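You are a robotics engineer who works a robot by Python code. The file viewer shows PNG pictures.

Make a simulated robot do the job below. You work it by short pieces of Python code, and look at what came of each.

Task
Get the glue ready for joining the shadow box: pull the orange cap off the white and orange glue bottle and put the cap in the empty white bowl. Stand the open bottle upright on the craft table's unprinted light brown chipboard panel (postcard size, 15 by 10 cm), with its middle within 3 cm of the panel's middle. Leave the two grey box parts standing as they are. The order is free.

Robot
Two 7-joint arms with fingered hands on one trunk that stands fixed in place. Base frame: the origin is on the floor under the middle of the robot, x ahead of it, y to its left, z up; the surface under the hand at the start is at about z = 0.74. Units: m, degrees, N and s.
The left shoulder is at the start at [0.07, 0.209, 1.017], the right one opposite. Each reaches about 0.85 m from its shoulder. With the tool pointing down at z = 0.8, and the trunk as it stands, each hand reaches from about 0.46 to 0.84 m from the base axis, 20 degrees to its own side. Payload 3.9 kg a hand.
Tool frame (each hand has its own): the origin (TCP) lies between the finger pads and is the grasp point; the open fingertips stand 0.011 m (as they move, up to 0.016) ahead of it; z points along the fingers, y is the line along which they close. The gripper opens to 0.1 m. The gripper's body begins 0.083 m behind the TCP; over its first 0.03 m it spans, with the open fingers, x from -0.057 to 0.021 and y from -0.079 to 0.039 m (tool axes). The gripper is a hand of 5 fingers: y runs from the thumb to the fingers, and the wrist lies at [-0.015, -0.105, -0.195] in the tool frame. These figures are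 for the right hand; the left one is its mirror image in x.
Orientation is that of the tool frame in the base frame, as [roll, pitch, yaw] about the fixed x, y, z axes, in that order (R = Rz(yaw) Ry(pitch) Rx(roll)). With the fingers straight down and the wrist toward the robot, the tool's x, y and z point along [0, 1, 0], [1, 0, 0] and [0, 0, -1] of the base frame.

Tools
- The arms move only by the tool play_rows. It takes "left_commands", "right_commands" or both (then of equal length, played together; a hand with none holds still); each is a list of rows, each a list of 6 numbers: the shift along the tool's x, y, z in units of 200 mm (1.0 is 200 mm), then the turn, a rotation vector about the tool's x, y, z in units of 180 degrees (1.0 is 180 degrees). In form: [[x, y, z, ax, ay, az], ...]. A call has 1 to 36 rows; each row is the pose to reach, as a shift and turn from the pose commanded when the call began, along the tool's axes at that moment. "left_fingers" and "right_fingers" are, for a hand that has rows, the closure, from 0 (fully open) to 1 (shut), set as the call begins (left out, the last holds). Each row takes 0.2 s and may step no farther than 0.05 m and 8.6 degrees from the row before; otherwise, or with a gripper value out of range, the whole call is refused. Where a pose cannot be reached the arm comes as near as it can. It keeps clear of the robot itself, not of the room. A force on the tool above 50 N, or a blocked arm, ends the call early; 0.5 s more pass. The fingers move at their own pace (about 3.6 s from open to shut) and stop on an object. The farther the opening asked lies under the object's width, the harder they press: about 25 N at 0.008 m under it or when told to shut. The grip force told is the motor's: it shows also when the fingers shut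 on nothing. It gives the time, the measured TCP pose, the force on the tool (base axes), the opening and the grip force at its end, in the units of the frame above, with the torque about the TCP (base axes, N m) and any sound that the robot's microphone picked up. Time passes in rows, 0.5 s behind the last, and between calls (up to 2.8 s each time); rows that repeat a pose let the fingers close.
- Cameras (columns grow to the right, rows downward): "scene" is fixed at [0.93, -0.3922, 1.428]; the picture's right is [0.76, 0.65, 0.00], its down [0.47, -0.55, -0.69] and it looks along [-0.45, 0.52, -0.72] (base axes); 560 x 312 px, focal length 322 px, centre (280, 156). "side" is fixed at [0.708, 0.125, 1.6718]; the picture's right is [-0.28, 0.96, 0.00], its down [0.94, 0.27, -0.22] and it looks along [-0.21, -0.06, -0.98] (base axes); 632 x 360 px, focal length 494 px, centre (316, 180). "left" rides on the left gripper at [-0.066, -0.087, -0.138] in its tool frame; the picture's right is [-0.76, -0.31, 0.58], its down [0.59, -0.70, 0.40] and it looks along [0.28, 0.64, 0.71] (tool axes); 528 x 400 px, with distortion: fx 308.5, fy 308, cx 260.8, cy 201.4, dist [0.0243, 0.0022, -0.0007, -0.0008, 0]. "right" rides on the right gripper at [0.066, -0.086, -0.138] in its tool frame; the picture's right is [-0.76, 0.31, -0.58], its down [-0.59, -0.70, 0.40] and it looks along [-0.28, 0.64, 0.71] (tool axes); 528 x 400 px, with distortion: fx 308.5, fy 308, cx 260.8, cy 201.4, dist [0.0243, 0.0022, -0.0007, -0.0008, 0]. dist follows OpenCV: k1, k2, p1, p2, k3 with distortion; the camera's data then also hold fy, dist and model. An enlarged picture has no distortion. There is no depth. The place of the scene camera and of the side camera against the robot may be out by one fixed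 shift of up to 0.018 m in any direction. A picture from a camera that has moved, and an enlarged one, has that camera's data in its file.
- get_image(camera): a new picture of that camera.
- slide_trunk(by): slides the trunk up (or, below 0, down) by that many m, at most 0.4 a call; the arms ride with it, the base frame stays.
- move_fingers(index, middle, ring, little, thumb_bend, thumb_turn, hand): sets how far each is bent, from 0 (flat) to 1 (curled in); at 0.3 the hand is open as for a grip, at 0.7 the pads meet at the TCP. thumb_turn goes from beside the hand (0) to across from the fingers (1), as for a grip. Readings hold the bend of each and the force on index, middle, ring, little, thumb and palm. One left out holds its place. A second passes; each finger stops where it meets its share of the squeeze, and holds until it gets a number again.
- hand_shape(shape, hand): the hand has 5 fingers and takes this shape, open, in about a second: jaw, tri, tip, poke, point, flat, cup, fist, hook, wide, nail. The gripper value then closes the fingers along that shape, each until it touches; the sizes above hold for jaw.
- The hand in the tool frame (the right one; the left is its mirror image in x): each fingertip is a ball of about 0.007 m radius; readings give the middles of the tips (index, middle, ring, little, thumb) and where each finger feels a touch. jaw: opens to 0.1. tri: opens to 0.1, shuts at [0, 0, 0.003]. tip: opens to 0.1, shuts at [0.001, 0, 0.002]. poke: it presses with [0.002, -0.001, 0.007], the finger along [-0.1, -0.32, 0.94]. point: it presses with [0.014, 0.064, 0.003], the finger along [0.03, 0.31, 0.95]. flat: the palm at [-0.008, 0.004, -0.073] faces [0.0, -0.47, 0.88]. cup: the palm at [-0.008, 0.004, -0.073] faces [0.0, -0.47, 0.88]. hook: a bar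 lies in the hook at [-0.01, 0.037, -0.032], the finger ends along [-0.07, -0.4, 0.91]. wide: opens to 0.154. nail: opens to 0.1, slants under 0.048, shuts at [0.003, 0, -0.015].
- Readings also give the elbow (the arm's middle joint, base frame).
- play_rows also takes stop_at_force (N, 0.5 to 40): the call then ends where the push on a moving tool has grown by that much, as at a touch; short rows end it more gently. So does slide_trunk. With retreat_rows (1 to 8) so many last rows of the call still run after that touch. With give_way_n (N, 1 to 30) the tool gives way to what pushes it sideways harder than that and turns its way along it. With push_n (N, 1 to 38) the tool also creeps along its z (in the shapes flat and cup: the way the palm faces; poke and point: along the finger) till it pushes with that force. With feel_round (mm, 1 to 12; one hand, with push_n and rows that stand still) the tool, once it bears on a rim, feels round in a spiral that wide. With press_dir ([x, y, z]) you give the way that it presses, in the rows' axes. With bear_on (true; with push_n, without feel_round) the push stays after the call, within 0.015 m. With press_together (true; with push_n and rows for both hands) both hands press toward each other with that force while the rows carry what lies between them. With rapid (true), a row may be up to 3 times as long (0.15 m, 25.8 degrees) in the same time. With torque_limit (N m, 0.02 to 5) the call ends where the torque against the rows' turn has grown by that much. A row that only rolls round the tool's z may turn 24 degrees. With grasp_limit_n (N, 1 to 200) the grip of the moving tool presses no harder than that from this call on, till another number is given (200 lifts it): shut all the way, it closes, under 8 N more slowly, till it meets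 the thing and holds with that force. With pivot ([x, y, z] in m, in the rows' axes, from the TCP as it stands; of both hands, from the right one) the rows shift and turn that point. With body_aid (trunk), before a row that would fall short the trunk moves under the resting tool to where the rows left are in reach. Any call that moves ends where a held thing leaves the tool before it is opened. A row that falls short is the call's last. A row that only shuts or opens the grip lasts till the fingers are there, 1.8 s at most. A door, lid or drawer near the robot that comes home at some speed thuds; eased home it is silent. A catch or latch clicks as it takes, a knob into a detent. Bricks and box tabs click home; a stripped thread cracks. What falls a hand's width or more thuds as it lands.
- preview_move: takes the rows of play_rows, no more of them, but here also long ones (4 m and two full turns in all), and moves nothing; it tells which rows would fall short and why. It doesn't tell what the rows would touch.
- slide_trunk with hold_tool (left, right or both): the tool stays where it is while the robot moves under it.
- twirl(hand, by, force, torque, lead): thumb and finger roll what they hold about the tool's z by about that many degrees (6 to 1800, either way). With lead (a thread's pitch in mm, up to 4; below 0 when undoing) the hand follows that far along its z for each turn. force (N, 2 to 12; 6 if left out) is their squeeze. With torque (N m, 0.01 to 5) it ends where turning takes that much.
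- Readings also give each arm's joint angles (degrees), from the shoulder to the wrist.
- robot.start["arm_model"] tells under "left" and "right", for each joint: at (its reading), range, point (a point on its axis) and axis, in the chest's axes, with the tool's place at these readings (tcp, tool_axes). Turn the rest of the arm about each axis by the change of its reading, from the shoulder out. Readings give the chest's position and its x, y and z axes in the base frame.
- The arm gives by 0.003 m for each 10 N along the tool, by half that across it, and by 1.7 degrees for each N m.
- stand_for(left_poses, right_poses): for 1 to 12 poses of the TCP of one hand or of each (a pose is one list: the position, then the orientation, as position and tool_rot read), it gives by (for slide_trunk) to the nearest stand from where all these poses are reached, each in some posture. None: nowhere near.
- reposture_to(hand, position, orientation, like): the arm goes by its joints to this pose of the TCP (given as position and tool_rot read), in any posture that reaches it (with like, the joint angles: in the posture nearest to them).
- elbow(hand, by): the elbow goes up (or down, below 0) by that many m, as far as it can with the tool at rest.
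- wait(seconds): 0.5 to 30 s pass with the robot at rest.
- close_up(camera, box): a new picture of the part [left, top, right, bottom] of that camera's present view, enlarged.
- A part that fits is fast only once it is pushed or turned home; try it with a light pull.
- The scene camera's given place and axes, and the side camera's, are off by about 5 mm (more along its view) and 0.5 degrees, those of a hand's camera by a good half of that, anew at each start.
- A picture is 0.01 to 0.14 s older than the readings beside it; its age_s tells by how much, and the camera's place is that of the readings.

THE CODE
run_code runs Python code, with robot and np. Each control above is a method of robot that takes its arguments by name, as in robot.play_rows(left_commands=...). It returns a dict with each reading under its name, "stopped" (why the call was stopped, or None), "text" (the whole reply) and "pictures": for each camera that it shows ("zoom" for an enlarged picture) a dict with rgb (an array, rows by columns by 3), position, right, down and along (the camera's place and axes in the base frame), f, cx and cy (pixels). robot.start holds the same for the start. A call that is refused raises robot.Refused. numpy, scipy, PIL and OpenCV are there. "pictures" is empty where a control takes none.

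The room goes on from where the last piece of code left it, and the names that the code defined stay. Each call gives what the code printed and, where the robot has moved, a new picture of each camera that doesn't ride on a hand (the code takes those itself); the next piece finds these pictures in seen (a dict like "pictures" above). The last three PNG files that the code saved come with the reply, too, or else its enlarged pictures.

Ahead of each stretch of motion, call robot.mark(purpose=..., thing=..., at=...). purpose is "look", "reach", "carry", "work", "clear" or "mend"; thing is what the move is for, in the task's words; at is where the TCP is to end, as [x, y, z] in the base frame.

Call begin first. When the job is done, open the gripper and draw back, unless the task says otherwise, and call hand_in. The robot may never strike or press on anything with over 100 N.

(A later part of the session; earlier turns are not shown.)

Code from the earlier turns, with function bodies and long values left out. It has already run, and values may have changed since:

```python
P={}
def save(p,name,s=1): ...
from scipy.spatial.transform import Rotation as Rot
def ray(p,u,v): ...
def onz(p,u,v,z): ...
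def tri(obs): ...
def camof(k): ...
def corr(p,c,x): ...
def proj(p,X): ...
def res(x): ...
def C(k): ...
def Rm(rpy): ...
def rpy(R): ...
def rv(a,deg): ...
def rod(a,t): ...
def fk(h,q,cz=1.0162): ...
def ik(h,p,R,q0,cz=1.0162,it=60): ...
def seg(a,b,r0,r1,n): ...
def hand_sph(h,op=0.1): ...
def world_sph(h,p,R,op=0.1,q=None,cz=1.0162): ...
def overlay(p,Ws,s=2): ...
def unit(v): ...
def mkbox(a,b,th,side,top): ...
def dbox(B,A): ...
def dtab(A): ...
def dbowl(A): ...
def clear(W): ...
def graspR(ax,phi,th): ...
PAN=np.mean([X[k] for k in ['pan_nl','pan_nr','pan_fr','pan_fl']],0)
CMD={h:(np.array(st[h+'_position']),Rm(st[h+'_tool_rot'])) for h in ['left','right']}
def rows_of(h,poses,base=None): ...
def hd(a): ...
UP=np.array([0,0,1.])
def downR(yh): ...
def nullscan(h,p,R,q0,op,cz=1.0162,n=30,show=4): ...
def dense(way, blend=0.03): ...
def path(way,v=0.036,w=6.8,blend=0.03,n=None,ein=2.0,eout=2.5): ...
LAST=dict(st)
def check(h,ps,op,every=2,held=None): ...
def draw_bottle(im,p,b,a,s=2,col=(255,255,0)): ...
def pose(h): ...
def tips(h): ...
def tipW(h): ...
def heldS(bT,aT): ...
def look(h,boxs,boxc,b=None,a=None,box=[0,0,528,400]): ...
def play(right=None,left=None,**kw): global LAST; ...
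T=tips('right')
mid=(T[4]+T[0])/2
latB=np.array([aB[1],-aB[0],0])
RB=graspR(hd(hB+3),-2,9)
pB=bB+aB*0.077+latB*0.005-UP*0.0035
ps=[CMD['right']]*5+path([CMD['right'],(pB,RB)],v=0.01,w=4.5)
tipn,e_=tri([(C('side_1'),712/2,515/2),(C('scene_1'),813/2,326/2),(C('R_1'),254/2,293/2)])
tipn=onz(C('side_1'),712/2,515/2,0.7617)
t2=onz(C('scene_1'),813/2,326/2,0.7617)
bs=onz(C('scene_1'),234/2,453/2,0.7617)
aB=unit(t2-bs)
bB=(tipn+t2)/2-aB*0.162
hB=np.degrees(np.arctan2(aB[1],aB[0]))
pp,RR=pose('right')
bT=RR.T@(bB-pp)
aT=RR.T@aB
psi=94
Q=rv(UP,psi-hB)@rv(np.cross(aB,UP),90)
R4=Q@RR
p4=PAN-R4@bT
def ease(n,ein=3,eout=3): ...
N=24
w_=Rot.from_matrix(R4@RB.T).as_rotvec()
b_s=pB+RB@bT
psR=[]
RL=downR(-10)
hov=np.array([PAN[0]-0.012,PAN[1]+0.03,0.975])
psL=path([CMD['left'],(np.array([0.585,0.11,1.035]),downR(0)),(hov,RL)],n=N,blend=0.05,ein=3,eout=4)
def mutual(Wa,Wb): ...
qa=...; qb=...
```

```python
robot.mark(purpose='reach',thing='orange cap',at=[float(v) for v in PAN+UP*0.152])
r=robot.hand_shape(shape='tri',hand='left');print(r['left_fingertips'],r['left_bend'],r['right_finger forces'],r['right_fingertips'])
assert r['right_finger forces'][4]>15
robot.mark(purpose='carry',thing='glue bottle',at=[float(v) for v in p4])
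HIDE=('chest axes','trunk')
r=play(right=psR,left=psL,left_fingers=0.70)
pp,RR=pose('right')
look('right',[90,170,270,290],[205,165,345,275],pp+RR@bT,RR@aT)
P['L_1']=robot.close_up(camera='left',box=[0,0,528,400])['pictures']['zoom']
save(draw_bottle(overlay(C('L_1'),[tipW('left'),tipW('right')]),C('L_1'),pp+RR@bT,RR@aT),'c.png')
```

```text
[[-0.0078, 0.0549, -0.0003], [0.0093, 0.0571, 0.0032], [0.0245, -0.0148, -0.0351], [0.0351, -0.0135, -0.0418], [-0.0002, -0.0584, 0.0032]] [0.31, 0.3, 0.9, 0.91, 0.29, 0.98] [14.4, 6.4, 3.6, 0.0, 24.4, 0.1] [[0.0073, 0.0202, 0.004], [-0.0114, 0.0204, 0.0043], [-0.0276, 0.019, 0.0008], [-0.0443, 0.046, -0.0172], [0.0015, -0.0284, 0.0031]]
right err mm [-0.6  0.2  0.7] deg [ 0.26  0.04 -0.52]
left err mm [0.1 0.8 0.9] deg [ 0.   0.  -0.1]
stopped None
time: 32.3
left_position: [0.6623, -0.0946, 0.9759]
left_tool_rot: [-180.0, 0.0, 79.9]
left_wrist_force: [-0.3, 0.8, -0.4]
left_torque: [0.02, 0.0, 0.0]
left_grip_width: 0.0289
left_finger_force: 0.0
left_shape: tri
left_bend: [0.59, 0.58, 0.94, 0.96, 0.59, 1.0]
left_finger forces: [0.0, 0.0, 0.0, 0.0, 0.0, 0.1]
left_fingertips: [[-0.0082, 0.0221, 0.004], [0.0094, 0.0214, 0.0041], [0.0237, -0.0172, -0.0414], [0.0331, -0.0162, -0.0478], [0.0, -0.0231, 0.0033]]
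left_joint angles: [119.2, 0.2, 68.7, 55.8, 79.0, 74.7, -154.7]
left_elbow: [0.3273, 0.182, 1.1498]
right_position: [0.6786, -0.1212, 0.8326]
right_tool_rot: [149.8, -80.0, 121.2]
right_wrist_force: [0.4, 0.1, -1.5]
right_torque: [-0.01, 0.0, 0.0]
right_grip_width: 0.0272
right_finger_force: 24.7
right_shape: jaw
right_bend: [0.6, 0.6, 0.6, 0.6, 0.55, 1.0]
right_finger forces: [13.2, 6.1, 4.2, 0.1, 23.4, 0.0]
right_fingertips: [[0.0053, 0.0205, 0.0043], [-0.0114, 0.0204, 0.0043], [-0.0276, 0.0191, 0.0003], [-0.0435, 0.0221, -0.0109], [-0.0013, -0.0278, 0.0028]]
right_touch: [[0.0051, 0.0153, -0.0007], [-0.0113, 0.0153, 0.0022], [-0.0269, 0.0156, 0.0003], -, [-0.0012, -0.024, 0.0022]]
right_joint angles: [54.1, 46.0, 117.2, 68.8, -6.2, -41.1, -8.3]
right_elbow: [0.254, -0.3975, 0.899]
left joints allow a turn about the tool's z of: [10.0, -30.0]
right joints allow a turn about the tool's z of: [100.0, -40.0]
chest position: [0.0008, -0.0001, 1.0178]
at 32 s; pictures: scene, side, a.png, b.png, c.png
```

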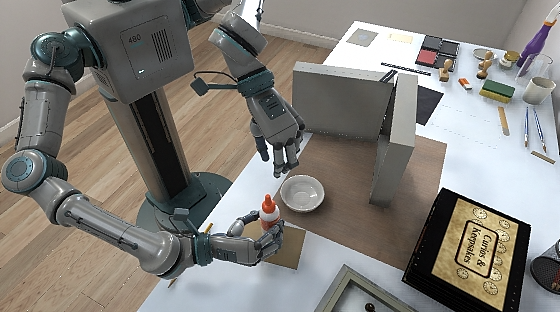

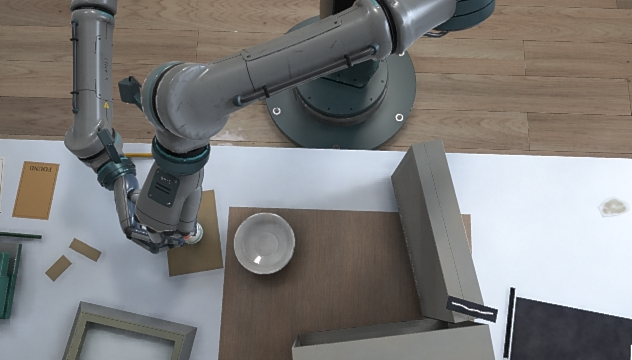

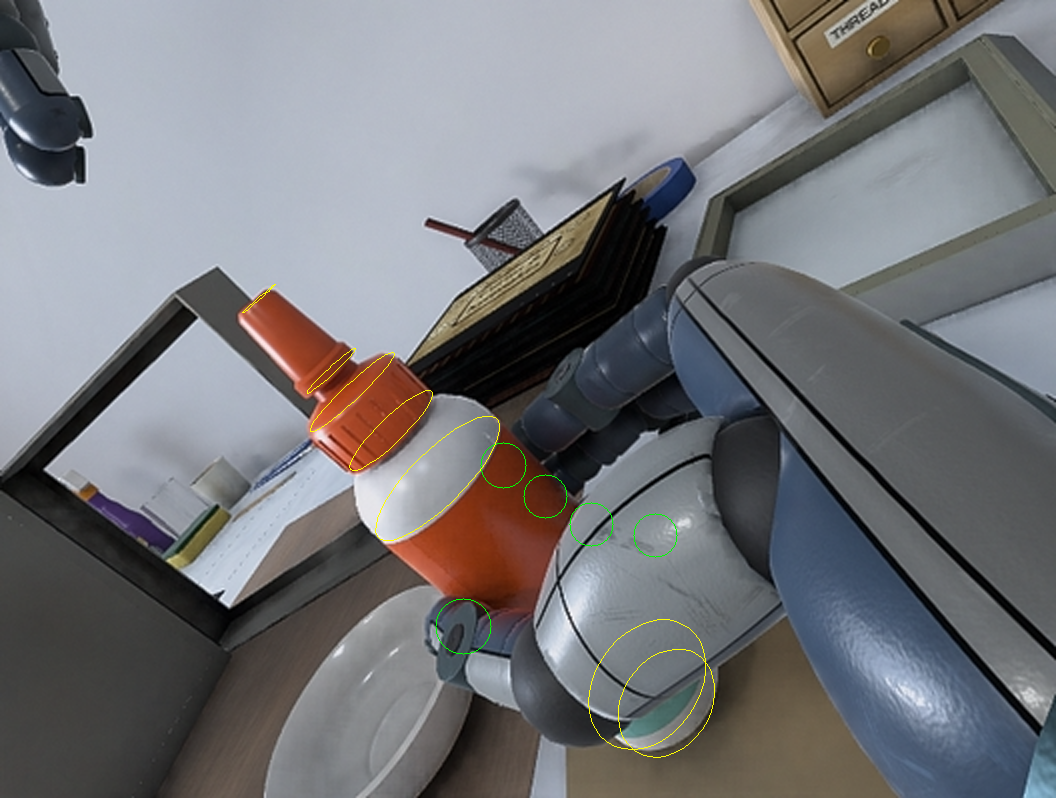

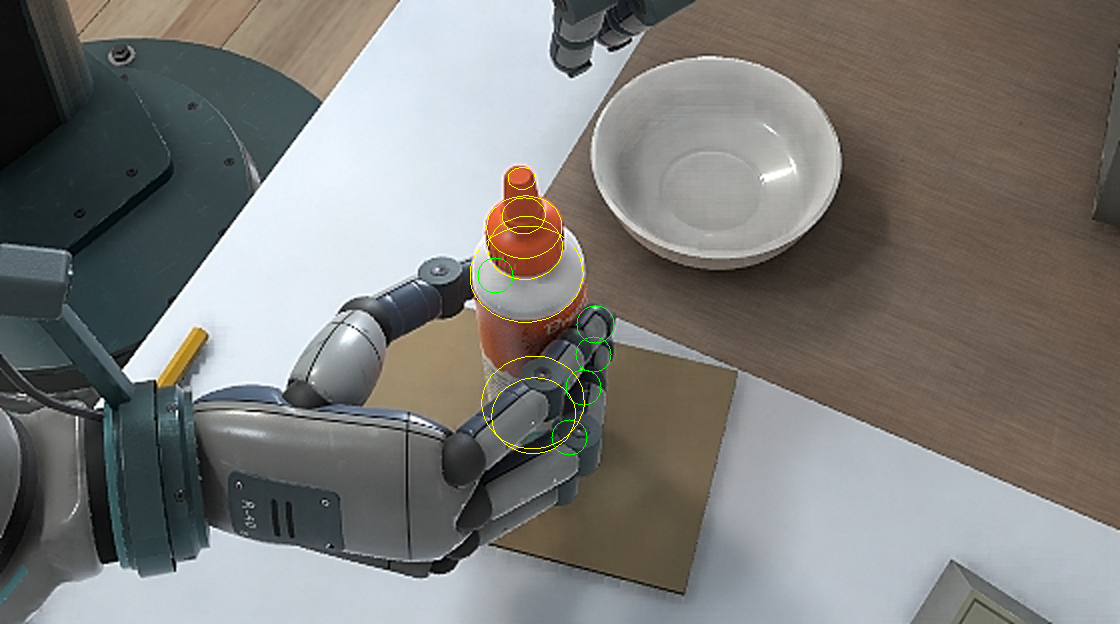

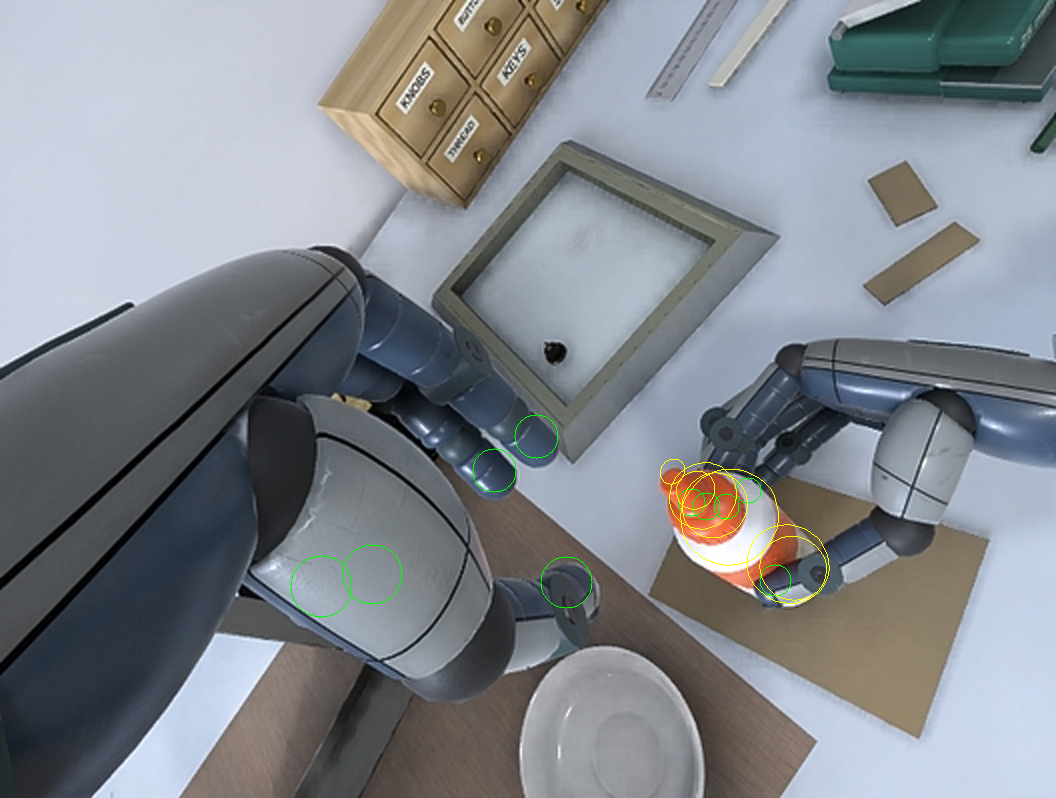

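```python
pc,Rc=CMD['right']
ps=[(pc-UP*d,Rc) for d in [0.003,0.006,0.008,0.0095,0.011,0.012,0.013,0.014,0.015,0.016]]
HIDE=('left','chest axes','trunk')
r=play(right=ps,stop_at_force=2.5)
pp,RR=pose('right');print(pp+RR@bT,RR@aT)
P['R_1']=robot.close_up(camera='right',box=[0,0,330,250])['pictures']['zoom']
P['L_1']=robot.close_up(camera='left',box=[220,170,440,335])['pictures']['zoom']
P['scene_1']=robot.close_up(camera='scene',box=[225,150,325,245])['pictures']['zoom']
for k,f in [('R_1','a.png'),('scene_1','b.png'),('L_1','c.png')]:
    save(overlay(C(k),[tipW('left')]),f)
```

```text
right err mm [1.5 1.6 5.1] deg [ 0.1   0.1  -0.43]
stopped stopped in row 10 (right hand): the force on the tool changed by as much as was asked; the commanded pose now lies on the row's line, as far along as the tool got
time: 34.8
right_position: [0.6807, -0.1198, 0.821]
right_tool_rot: [150.6, -79.9, 120.5]
right_wrist_force: [0.0, 0.5, 0.3]
right_torque: [-0.03, 0.05, 0.01]
right_grip_width: 0.0272
right_finger_force: 25.4
right_shape: jaw
right_bend: [0.6, 0.6, 0.61, 0.6, 0.55, 1.0]
right_finger forces: [13.8, 6.1, 4.1, 0.0, 23.6, 0.0]
right_fingertips: [[0.0053, 0.0205, 0.0043], [-0.0114, 0.0204, 0.0043], [-0.0276, 0.0191, 0.0003], [-0.0435, 0.0221, -0.0109], [0.0001, -0.0281, 0.0022]]
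right_touch: [[0.0051, 0.0172, -0.0003], [-0.0111, 0.0149, 0.0018], [-0.0272, 0.0136, -0.0004], -, [-0.0009, -0.0239, 0.0016]]
right_joint angles: [53.2, 44.7, 117.5, 66.7, -5.5, -42.1, -9.7]
right_elbow: [0.2607, -0.3895, 0.8931]
right joints allow a turn about the tool's z of: [100.0, -40.0]
chest position: [0.0006, -0.0001, 1.0178]
stopped in row 10 (right hand): the force on the tool changed by as much as was asked; the commanded pose now lies on the row's line, as far along as the tool got
[ 0.6755 -0.1236  0.7443] [ 0.0018 -0.0017  1.    ]
at 35 s; pictures: scene, side, a.png, b.png, c.png
```

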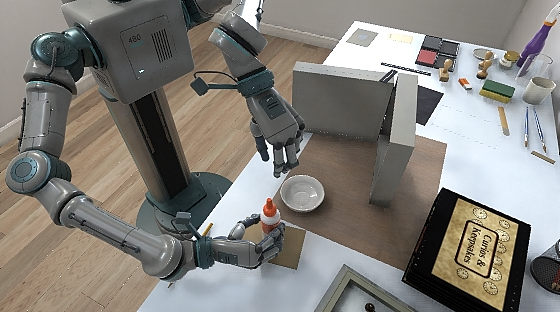

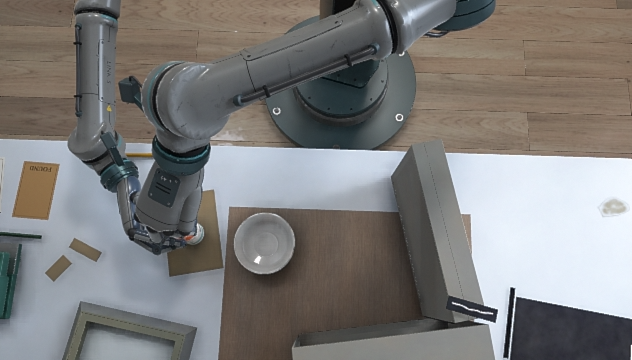

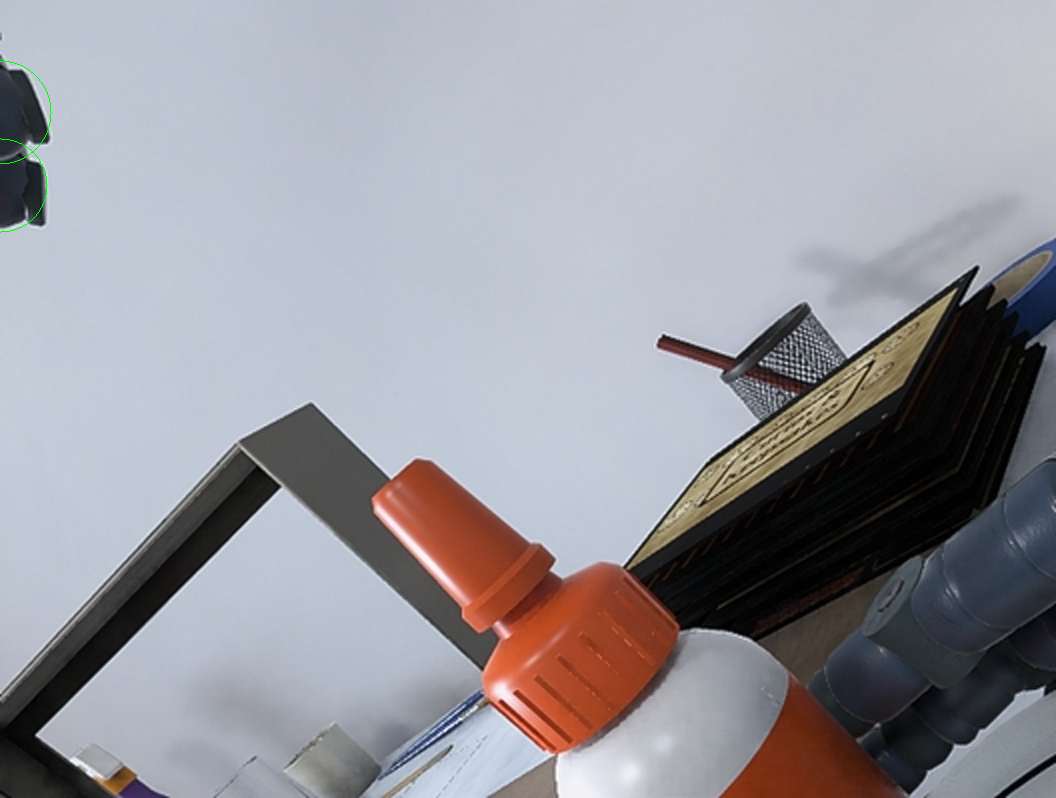

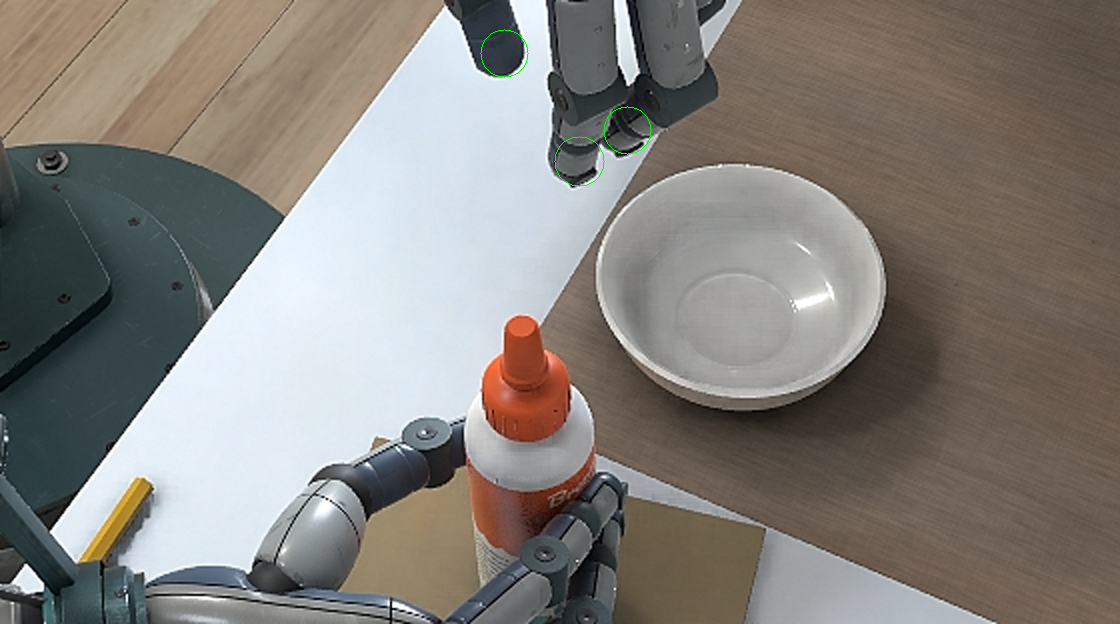

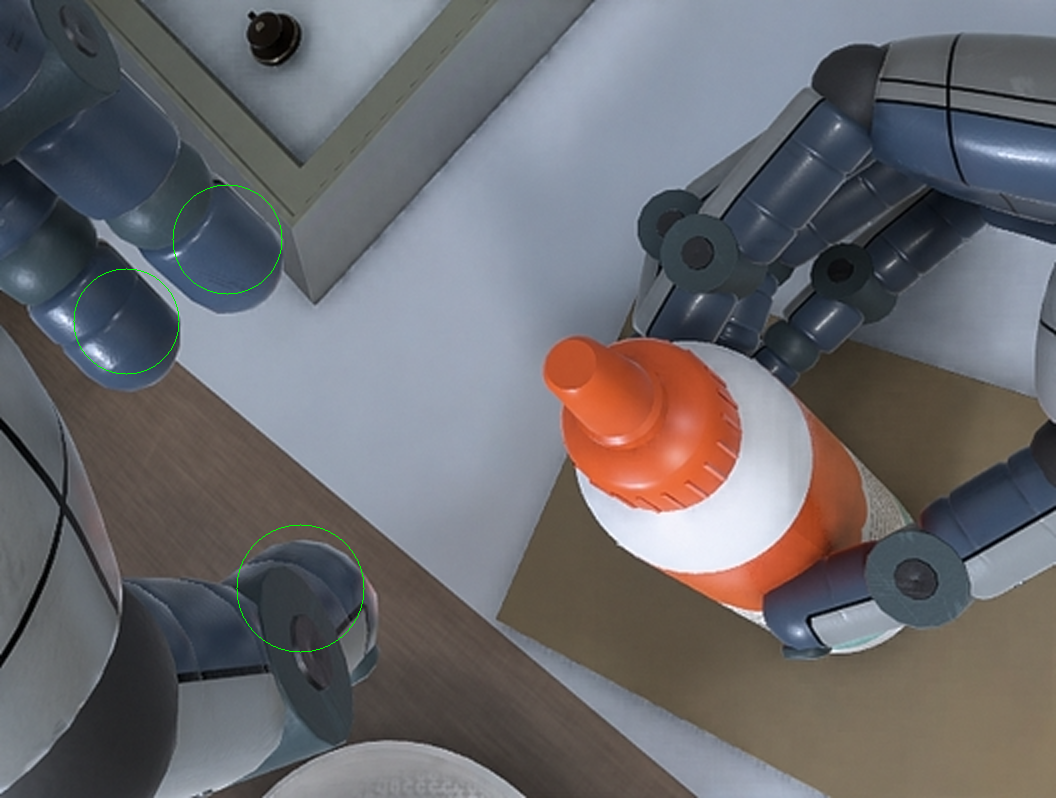

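```python
top,e_=tri([(C('R_1'),395/2,479/2),(C('scene_1'),521/2,329/2),(C('L_1'),570/2,(363-14)/2)]);print(top,e_)
print(tri([(C('R_1'),395/2,479/2),(C('scene_1'),521/2,329/2)]), pp+RR@(bT+aT*0.162))
pL=top-UP*0.0095-RL@np.array([0.0005,-0.001,0])
ps=path([CMD['left'],(pL+UP*0.04,RL),(pL,RL)],v=0.014,blend=0.01,eout=4)
check('left',ps,0.03,every=4)
robot.mark(purpose='reach',thing='orange cap',at=[float(v) for v in pL])
HIDE=('chest axes','trunk','right_bend','right_shape','right_joint','right_elbow','right joints','left_bend')
r=play(left=ps)
def look3(bs=[235,160,305,225]):
    P['R_1']=robot.close_up(camera='right',box=[20,70,260,252])['pictures']['zoom']
    P['L_1']=robot.close_up(camera='left',box=[190,185,380,330])['pictures']['zoom']
    P['scene_1']=robot.close_up(camera='scene',box=bs)['pictures']['zoom']
    for k,f in [('R_1','a.png'),('scene_1','b.png'),('L_1','c.png')]:
        save(overlay(C(k),[tipW('left')]),f)
look3()
```

```text
[ 0.6743 -0.1237  0.9051] [0.0006, 0.0007, 0.0006]
(array([ 0.6739, -0.124 ,  0.9049]), [0.0005, 0.0005]) [ 0.6758 -0.1239  0.9063]
0 [ 0.663 -0.097  0.973] [ 119.   -0.   69.   55.   79.   74. -155.] 0.0 {'A': (169, 'fore'), 'B': (195, 'fing'), 'T': (216, 'fing'), 'bowl': (188, 'fing')}
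4 [ 0.674 -0.122  0.934] [ 113.   -6.   68.   48.   78.   72. -154.] 0.0 {'A': (151, 'fore'), 'B': (206, 'fing'), 'T': (177, 'fing'), 'bowl': (159, 'fing')}
8 [ 0.675 -0.124  0.897] [ 111.   -6.   66.   50.   76.   68. -149.] 0.0 {'A': (135, 'fore'), 'B': (207, 'fing'), 'T': (141, 'fing'), 'bowl': (128, 'fing')}
9 [ 0.675 -0.124  0.896] [ 110.   -6.   66.   50.   76.   68. -149.] 0.0 {'A': (134, 'fore'), 'B': (207, 'fing'), 'T': (139, 'fing'), 'bowl': (127, 'fing')}
every row is in reach
left fingertips at the last pose, as now bent (base frame): [[0.695, -0.136, 0.893], [0.697, -0.119, 0.893], [0.662, -0.097, 0.938], [0.664, -0.088, 0.945], [0.652, -0.12, 0.894]]
left err mm [-2.1  0.2  2. ] deg [-0.02 -0.1  -0.1 ]
stopped None
time: 37.0
left_position: [0.6731, -0.1242, 0.8976]
left_tool_rot: [179.9, 0.0, 79.9]
left_wrist_force: [0.1, 0.1, 0.4]
left_torque: [-0.01, 0.01, -0.03]
left_grip_width: 0.0289
left_finger_force: 0.1
left_shape: tri
left_finger forces: [0.0, 0.1, 0.0, 0.0, 0.0, 0.0]
left_fingertips: [[-0.0082, 0.0221, 0.004], [0.0094, 0.0214, 0.0041], [0.0237, -0.0172, -0.0414], [0.0331, -0.0162, -0.0478], [0.0, -0.0231, 0.0033]]
left_joint angles: [110.9, -5.3, 66.4, 51.4, 76.0, 68.1, -148.7]
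left_elbow: [0.3403, 0.1541, 1.1059]
right_position: [0.6806, -0.1199, 0.821]
right_tool_rot: [150.6, -79.9, 120.5]
right_wrist_force: [-0.3, 0.3, 0.0]
right_torque: [0.05, 0.02, -0.01]
right_grip_width: 0.027
right_finger_force: 25.2
right_finger forces: [12.8, 6.5, 4.9, 0.0, 24.3, 0.1]
right_fingertips: [[0.0069, 0.0189, 0.0044], [-0.0114, 0.0204, 0.0043], [-0.0276, 0.0191, 0.0003], [-0.0432, 0.0236, -0.0107], [0.0006, -0.029, 0.0027]]
right_touch: [[0.0073, 0.016, -0.0002], [-0.011, 0.0151, 0.0025], [-0.0267, 0.0147, 0.0002], -, [-0.001, -0.0238, 0.0019]]
left joints allow a turn about the tool's z of: [20.0, -30.0]
chest position: [0.0006, -0.0001, 1.0178]
at 37 s; pictures: scene, side, a.png, b.png, c.png
```

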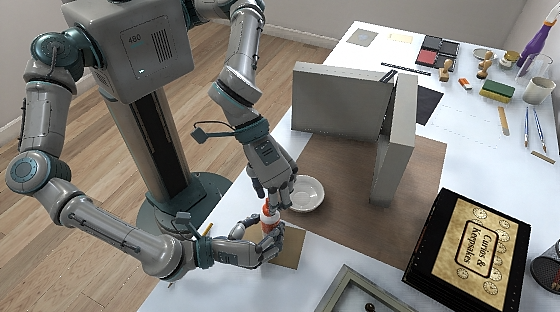

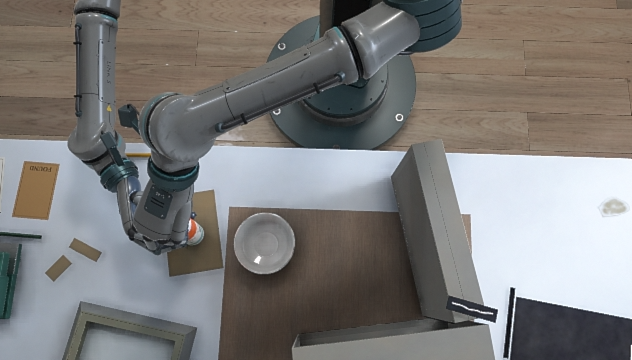

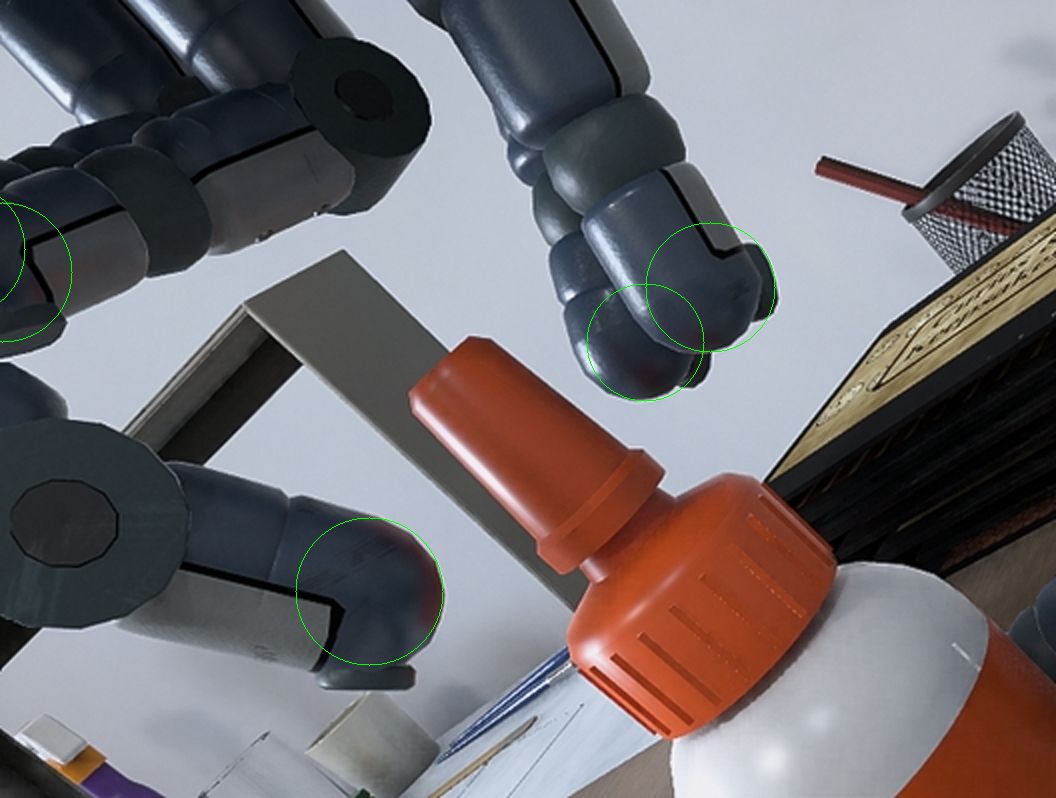

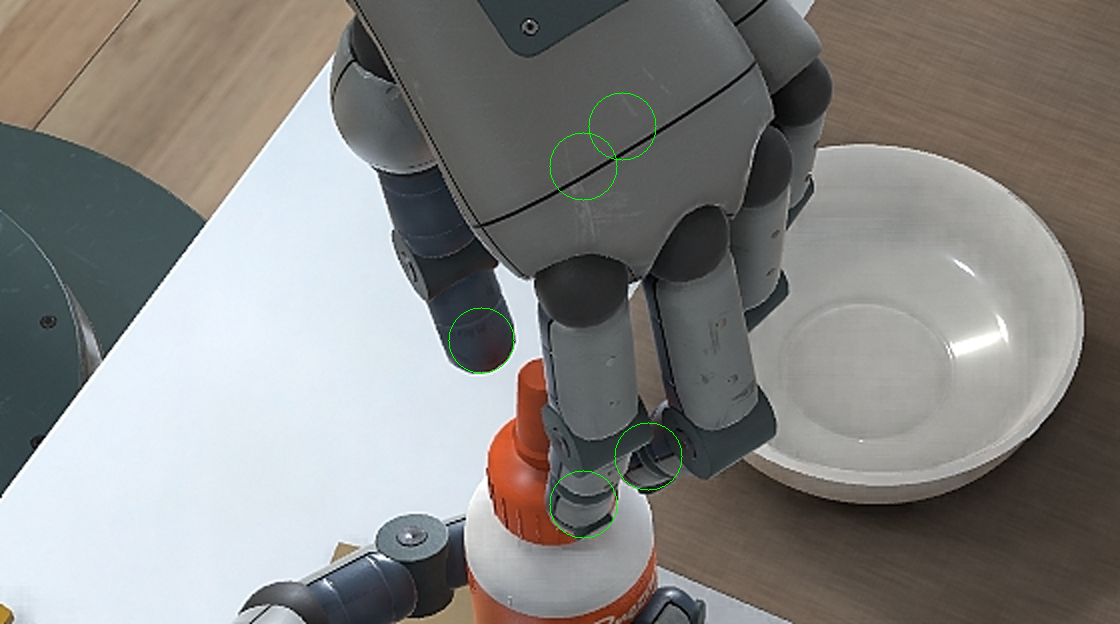

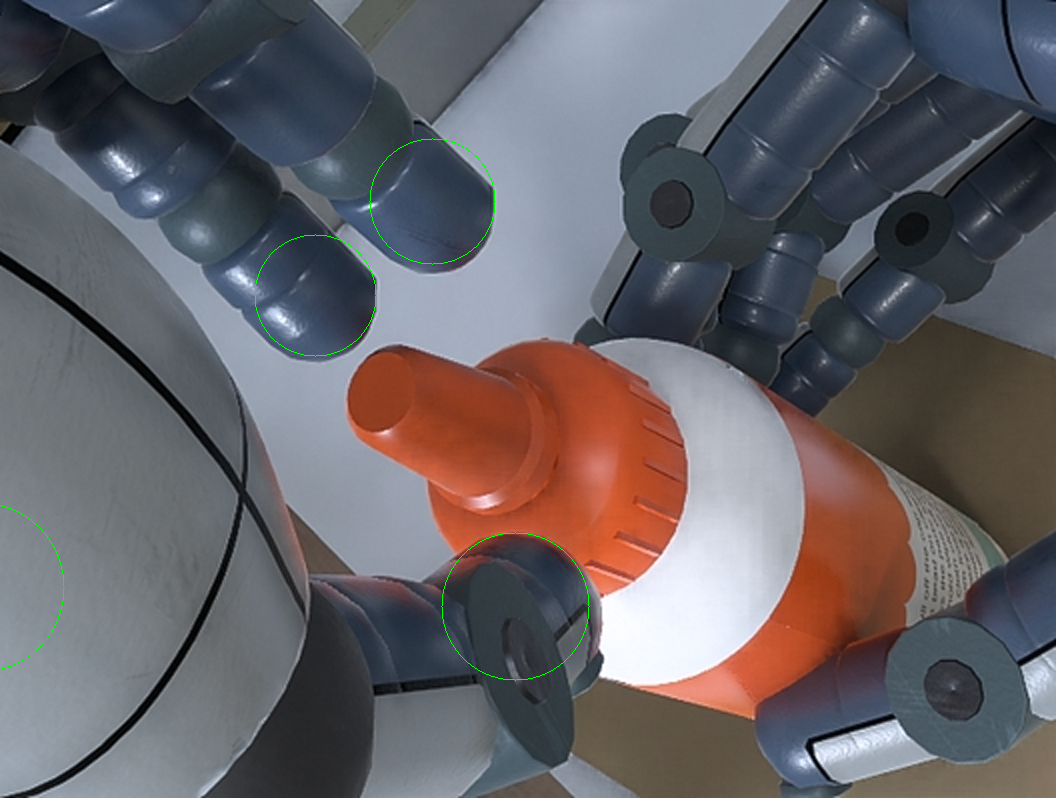

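```python
top,e_=tri([(C('R_1'),(441+5)/2,364/2),(C('scene_1'),540/2,379/2),(C('L_1'),381/2,(392-5)/2)]);pl,Rl=pose('left')
ct=Rl.T@(top-pl);print(top,e_,ct)
d=np.clip(ct-np.array([0.0005,0.0,-0.0092]),-0.003,0.003);print(d)
pc,Rc=CMD['left'];pL=pc+Rl@d
r=play(left=[(pc+Rl@d*0.6,Rc),(pL,Rc)]+[(pL,Rc)]*6,left_fingers=1.0,grasp_limit_n=16)
look3()
```

```text
[ 0.6716 -0.1244  0.905 ] [0.0003, 0.0005, 0.0003] [-0.0004 -0.0015 -0.0074]
[-0.0009 -0.0015  0.0018]
left err mm [-2.4 -0.4  2.8] deg [-0.12 -0.08 -0.1 ]
stopped None
time: 39.1
left_position: [0.6712, -0.1254, 0.8966]
left_tool_rot: [179.9, 0.1, 79.9]
left_wrist_force: [0.9, -0.5, 0.0]
left_mean force: [0.3, -0.18, -0.05]
left_torque: [0.01, 0.01, 0.0]
left_grip_width: 0.0082
left_finger_force: 11.0
left_shape: tri
left_finger forces: [0.4, 0.5, 0.0, 0.0, 0.3, 0.1]
left_fingertips: [[-0.0084, 0.0094, 0.0036], [0.0087, 0.0123, 0.0047], [0.0237, -0.0172, -0.0414], [0.0331, -0.0162, -0.0478], [-0.0001, -0.0126, 0.0032]]
left_touch: [[-0.0028, 0.0039, 0.0032], [0.0064, 0.0056, 0.005], -, -, [0.0012, -0.0056, 0.0027]]
left_joint angles: [110.9, -5.3, 66.3, 51.9, 75.8, 68.0, -148.2]
left_elbow: [0.3403, 0.1541, 1.1059]
right_position: [0.6807, -0.1198, 0.821]
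right_tool_rot: [150.6, -79.9, 120.5]
right_wrist_force: [0.8, -0.1, 0.1]
right_mean force: [-0.07, 0.26, 0.07]
right_torque: [0.06, 0.02, 0.01]
right_grip_width: 0.0258
right_finger_force: 24.9
right_finger forces: [13.0, 6.8, 4.6, 0.0, 24.6, 0.0]
right_fingertips: [[0.0069, 0.0204, 0.0044], [-0.0114, 0.0204, 0.0043], [-0.0276, 0.0191, 0.0003], [-0.0432, 0.0236, -0.0107], [0.0006, -0.029, 0.0027]]
right_touch: [[0.0066, 0.0164, 0.0], [-0.0111, 0.015, 0.0032], [-0.0272, 0.0154, 0.0001], -, [-0.0005, -0.0241, 0.0021]]
left joints allow a turn about the tool's z of: [20.0, -30.0]
chest position: [0.0007, -0.0001, 1.0178]
at 39 s; pictures: scene, side, a.png, b.png, c.png
```

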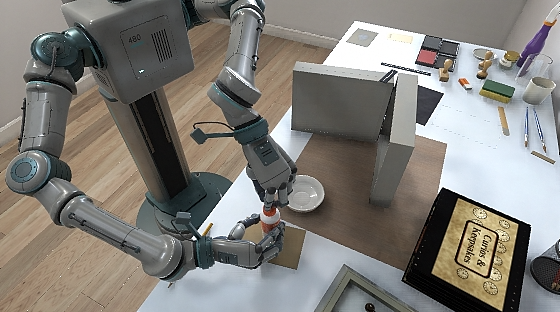

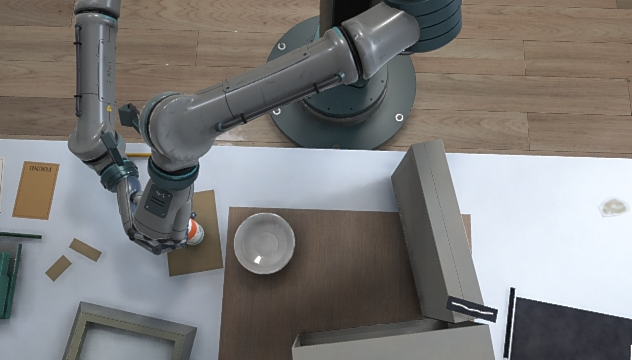

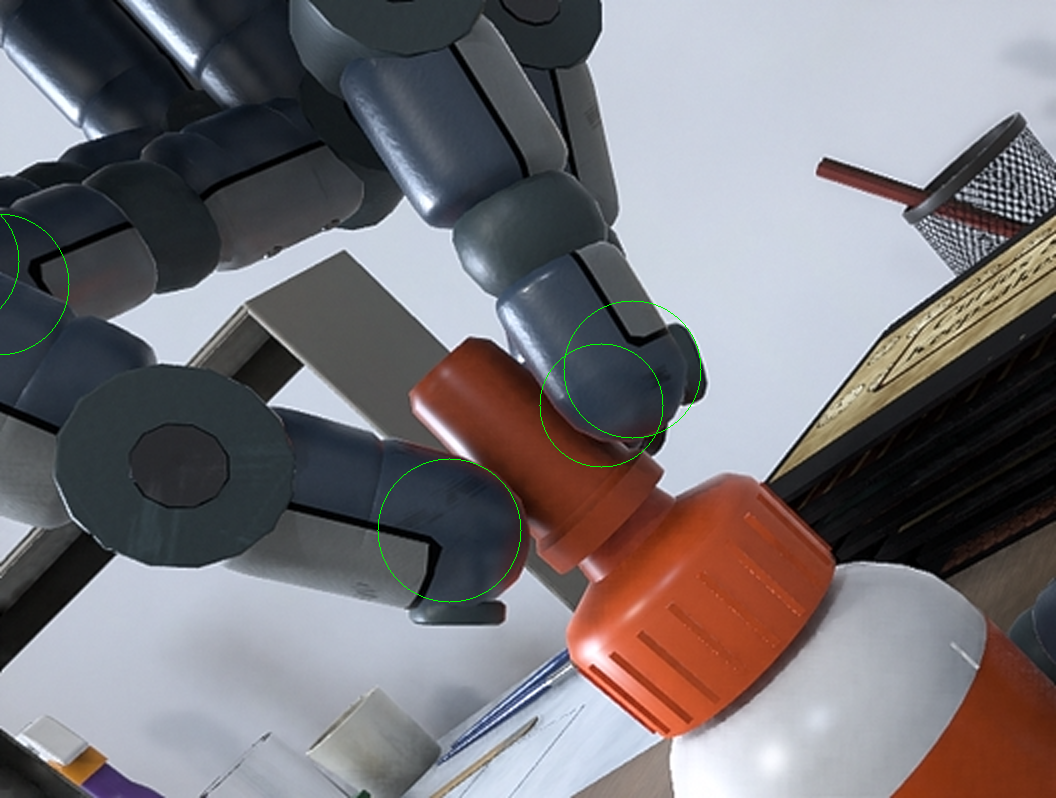

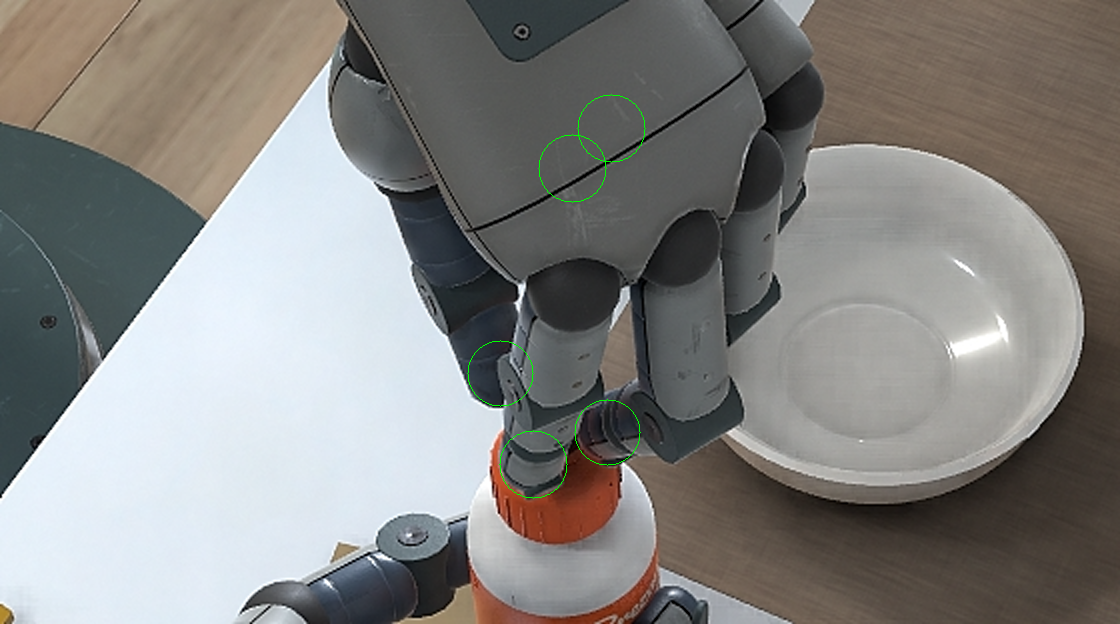

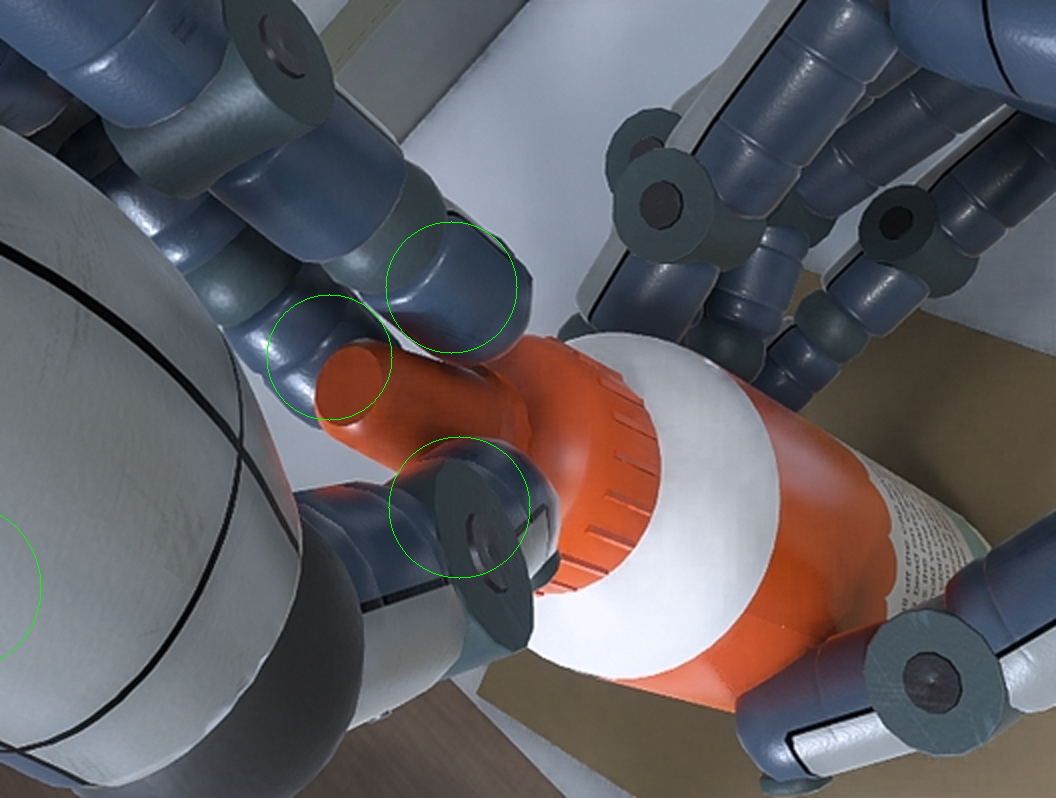

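```python
r=robot.get_image(camera='left')
if 'left_finger forces' not in r: r=robot.wait(seconds=0.5)
LAST={**LAST,**r}
print('\n'.join(l for l in r['text'].split('\n') if not l.startswith(HIDE)))
look3()
```

```text
time: 39.6
left_position: [0.6711, -0.1256, 0.8963]
left_tool_rot: [179.9, 0.0, 79.9]
left_wrist_force: [-1.4, 0.3, 0.1]
left_mean force: [-0.29, -0.22, -0.12]
left_torque: [0.01, 0.0, -0.04]
left_grip_width: 0.0055
left_finger_force: 12.7
left_shape: tri
left_finger forces: [3.4, 7.1, 0.0, 0.0, 8.4, 0.0]
left_fingertips: [[-0.0078, 0.0051, 0.0025], [0.0088, 0.0114, 0.004], [0.023, -0.0183, -0.0445], [0.0314, -0.0167, -0.0548], [-0.0009, -0.0088, 0.0013]]
left_touch: [[-0.0026, 0.0039, 0.0016], [0.0063, 0.0069, 0.004], -, -, [0.0009, -0.0033, 0.0016]]
left_joint angles: [110.9, -5.3, 66.3, 51.9, 75.8, 67.9, -148.1]
left_elbow: [0.3403, 0.1541, 1.1059]
right_position: [0.6809, -0.1198, 0.8208]
right_tool_rot: [150.6, -79.9, 120.5]
right_wrist_force: [0.5, 0.6, 0.2]
right_mean force: [0.07, 0.92, 0.78]
right_torque: [0.01, 0.06, 0.03]
right_grip_width: 0.0258
right_finger_force: 25.0
right_finger forces: [13.4, 6.9, 4.7, 0.0, 24.0, 0.0]
right_fingertips: [[0.0069, 0.0204, 0.0044], [-0.0114, 0.0204, 0.0043], [-0.0276, 0.0191, 0.0003], [-0.0432, 0.0236, -0.0107], [0.0006, -0.029, 0.0027]]
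right_touch: [[0.0073, 0.0157, -0.0003], [-0.0107, 0.0153, 0.0032], [-0.0267, 0.0152, 0.0], -, [-0.0018, -0.0243, 0.0018]]
chest position: [0.0008, -0.0001, 1.0178]
at 40 s; pictures: scene, side, a.png, b.png, c.png
```

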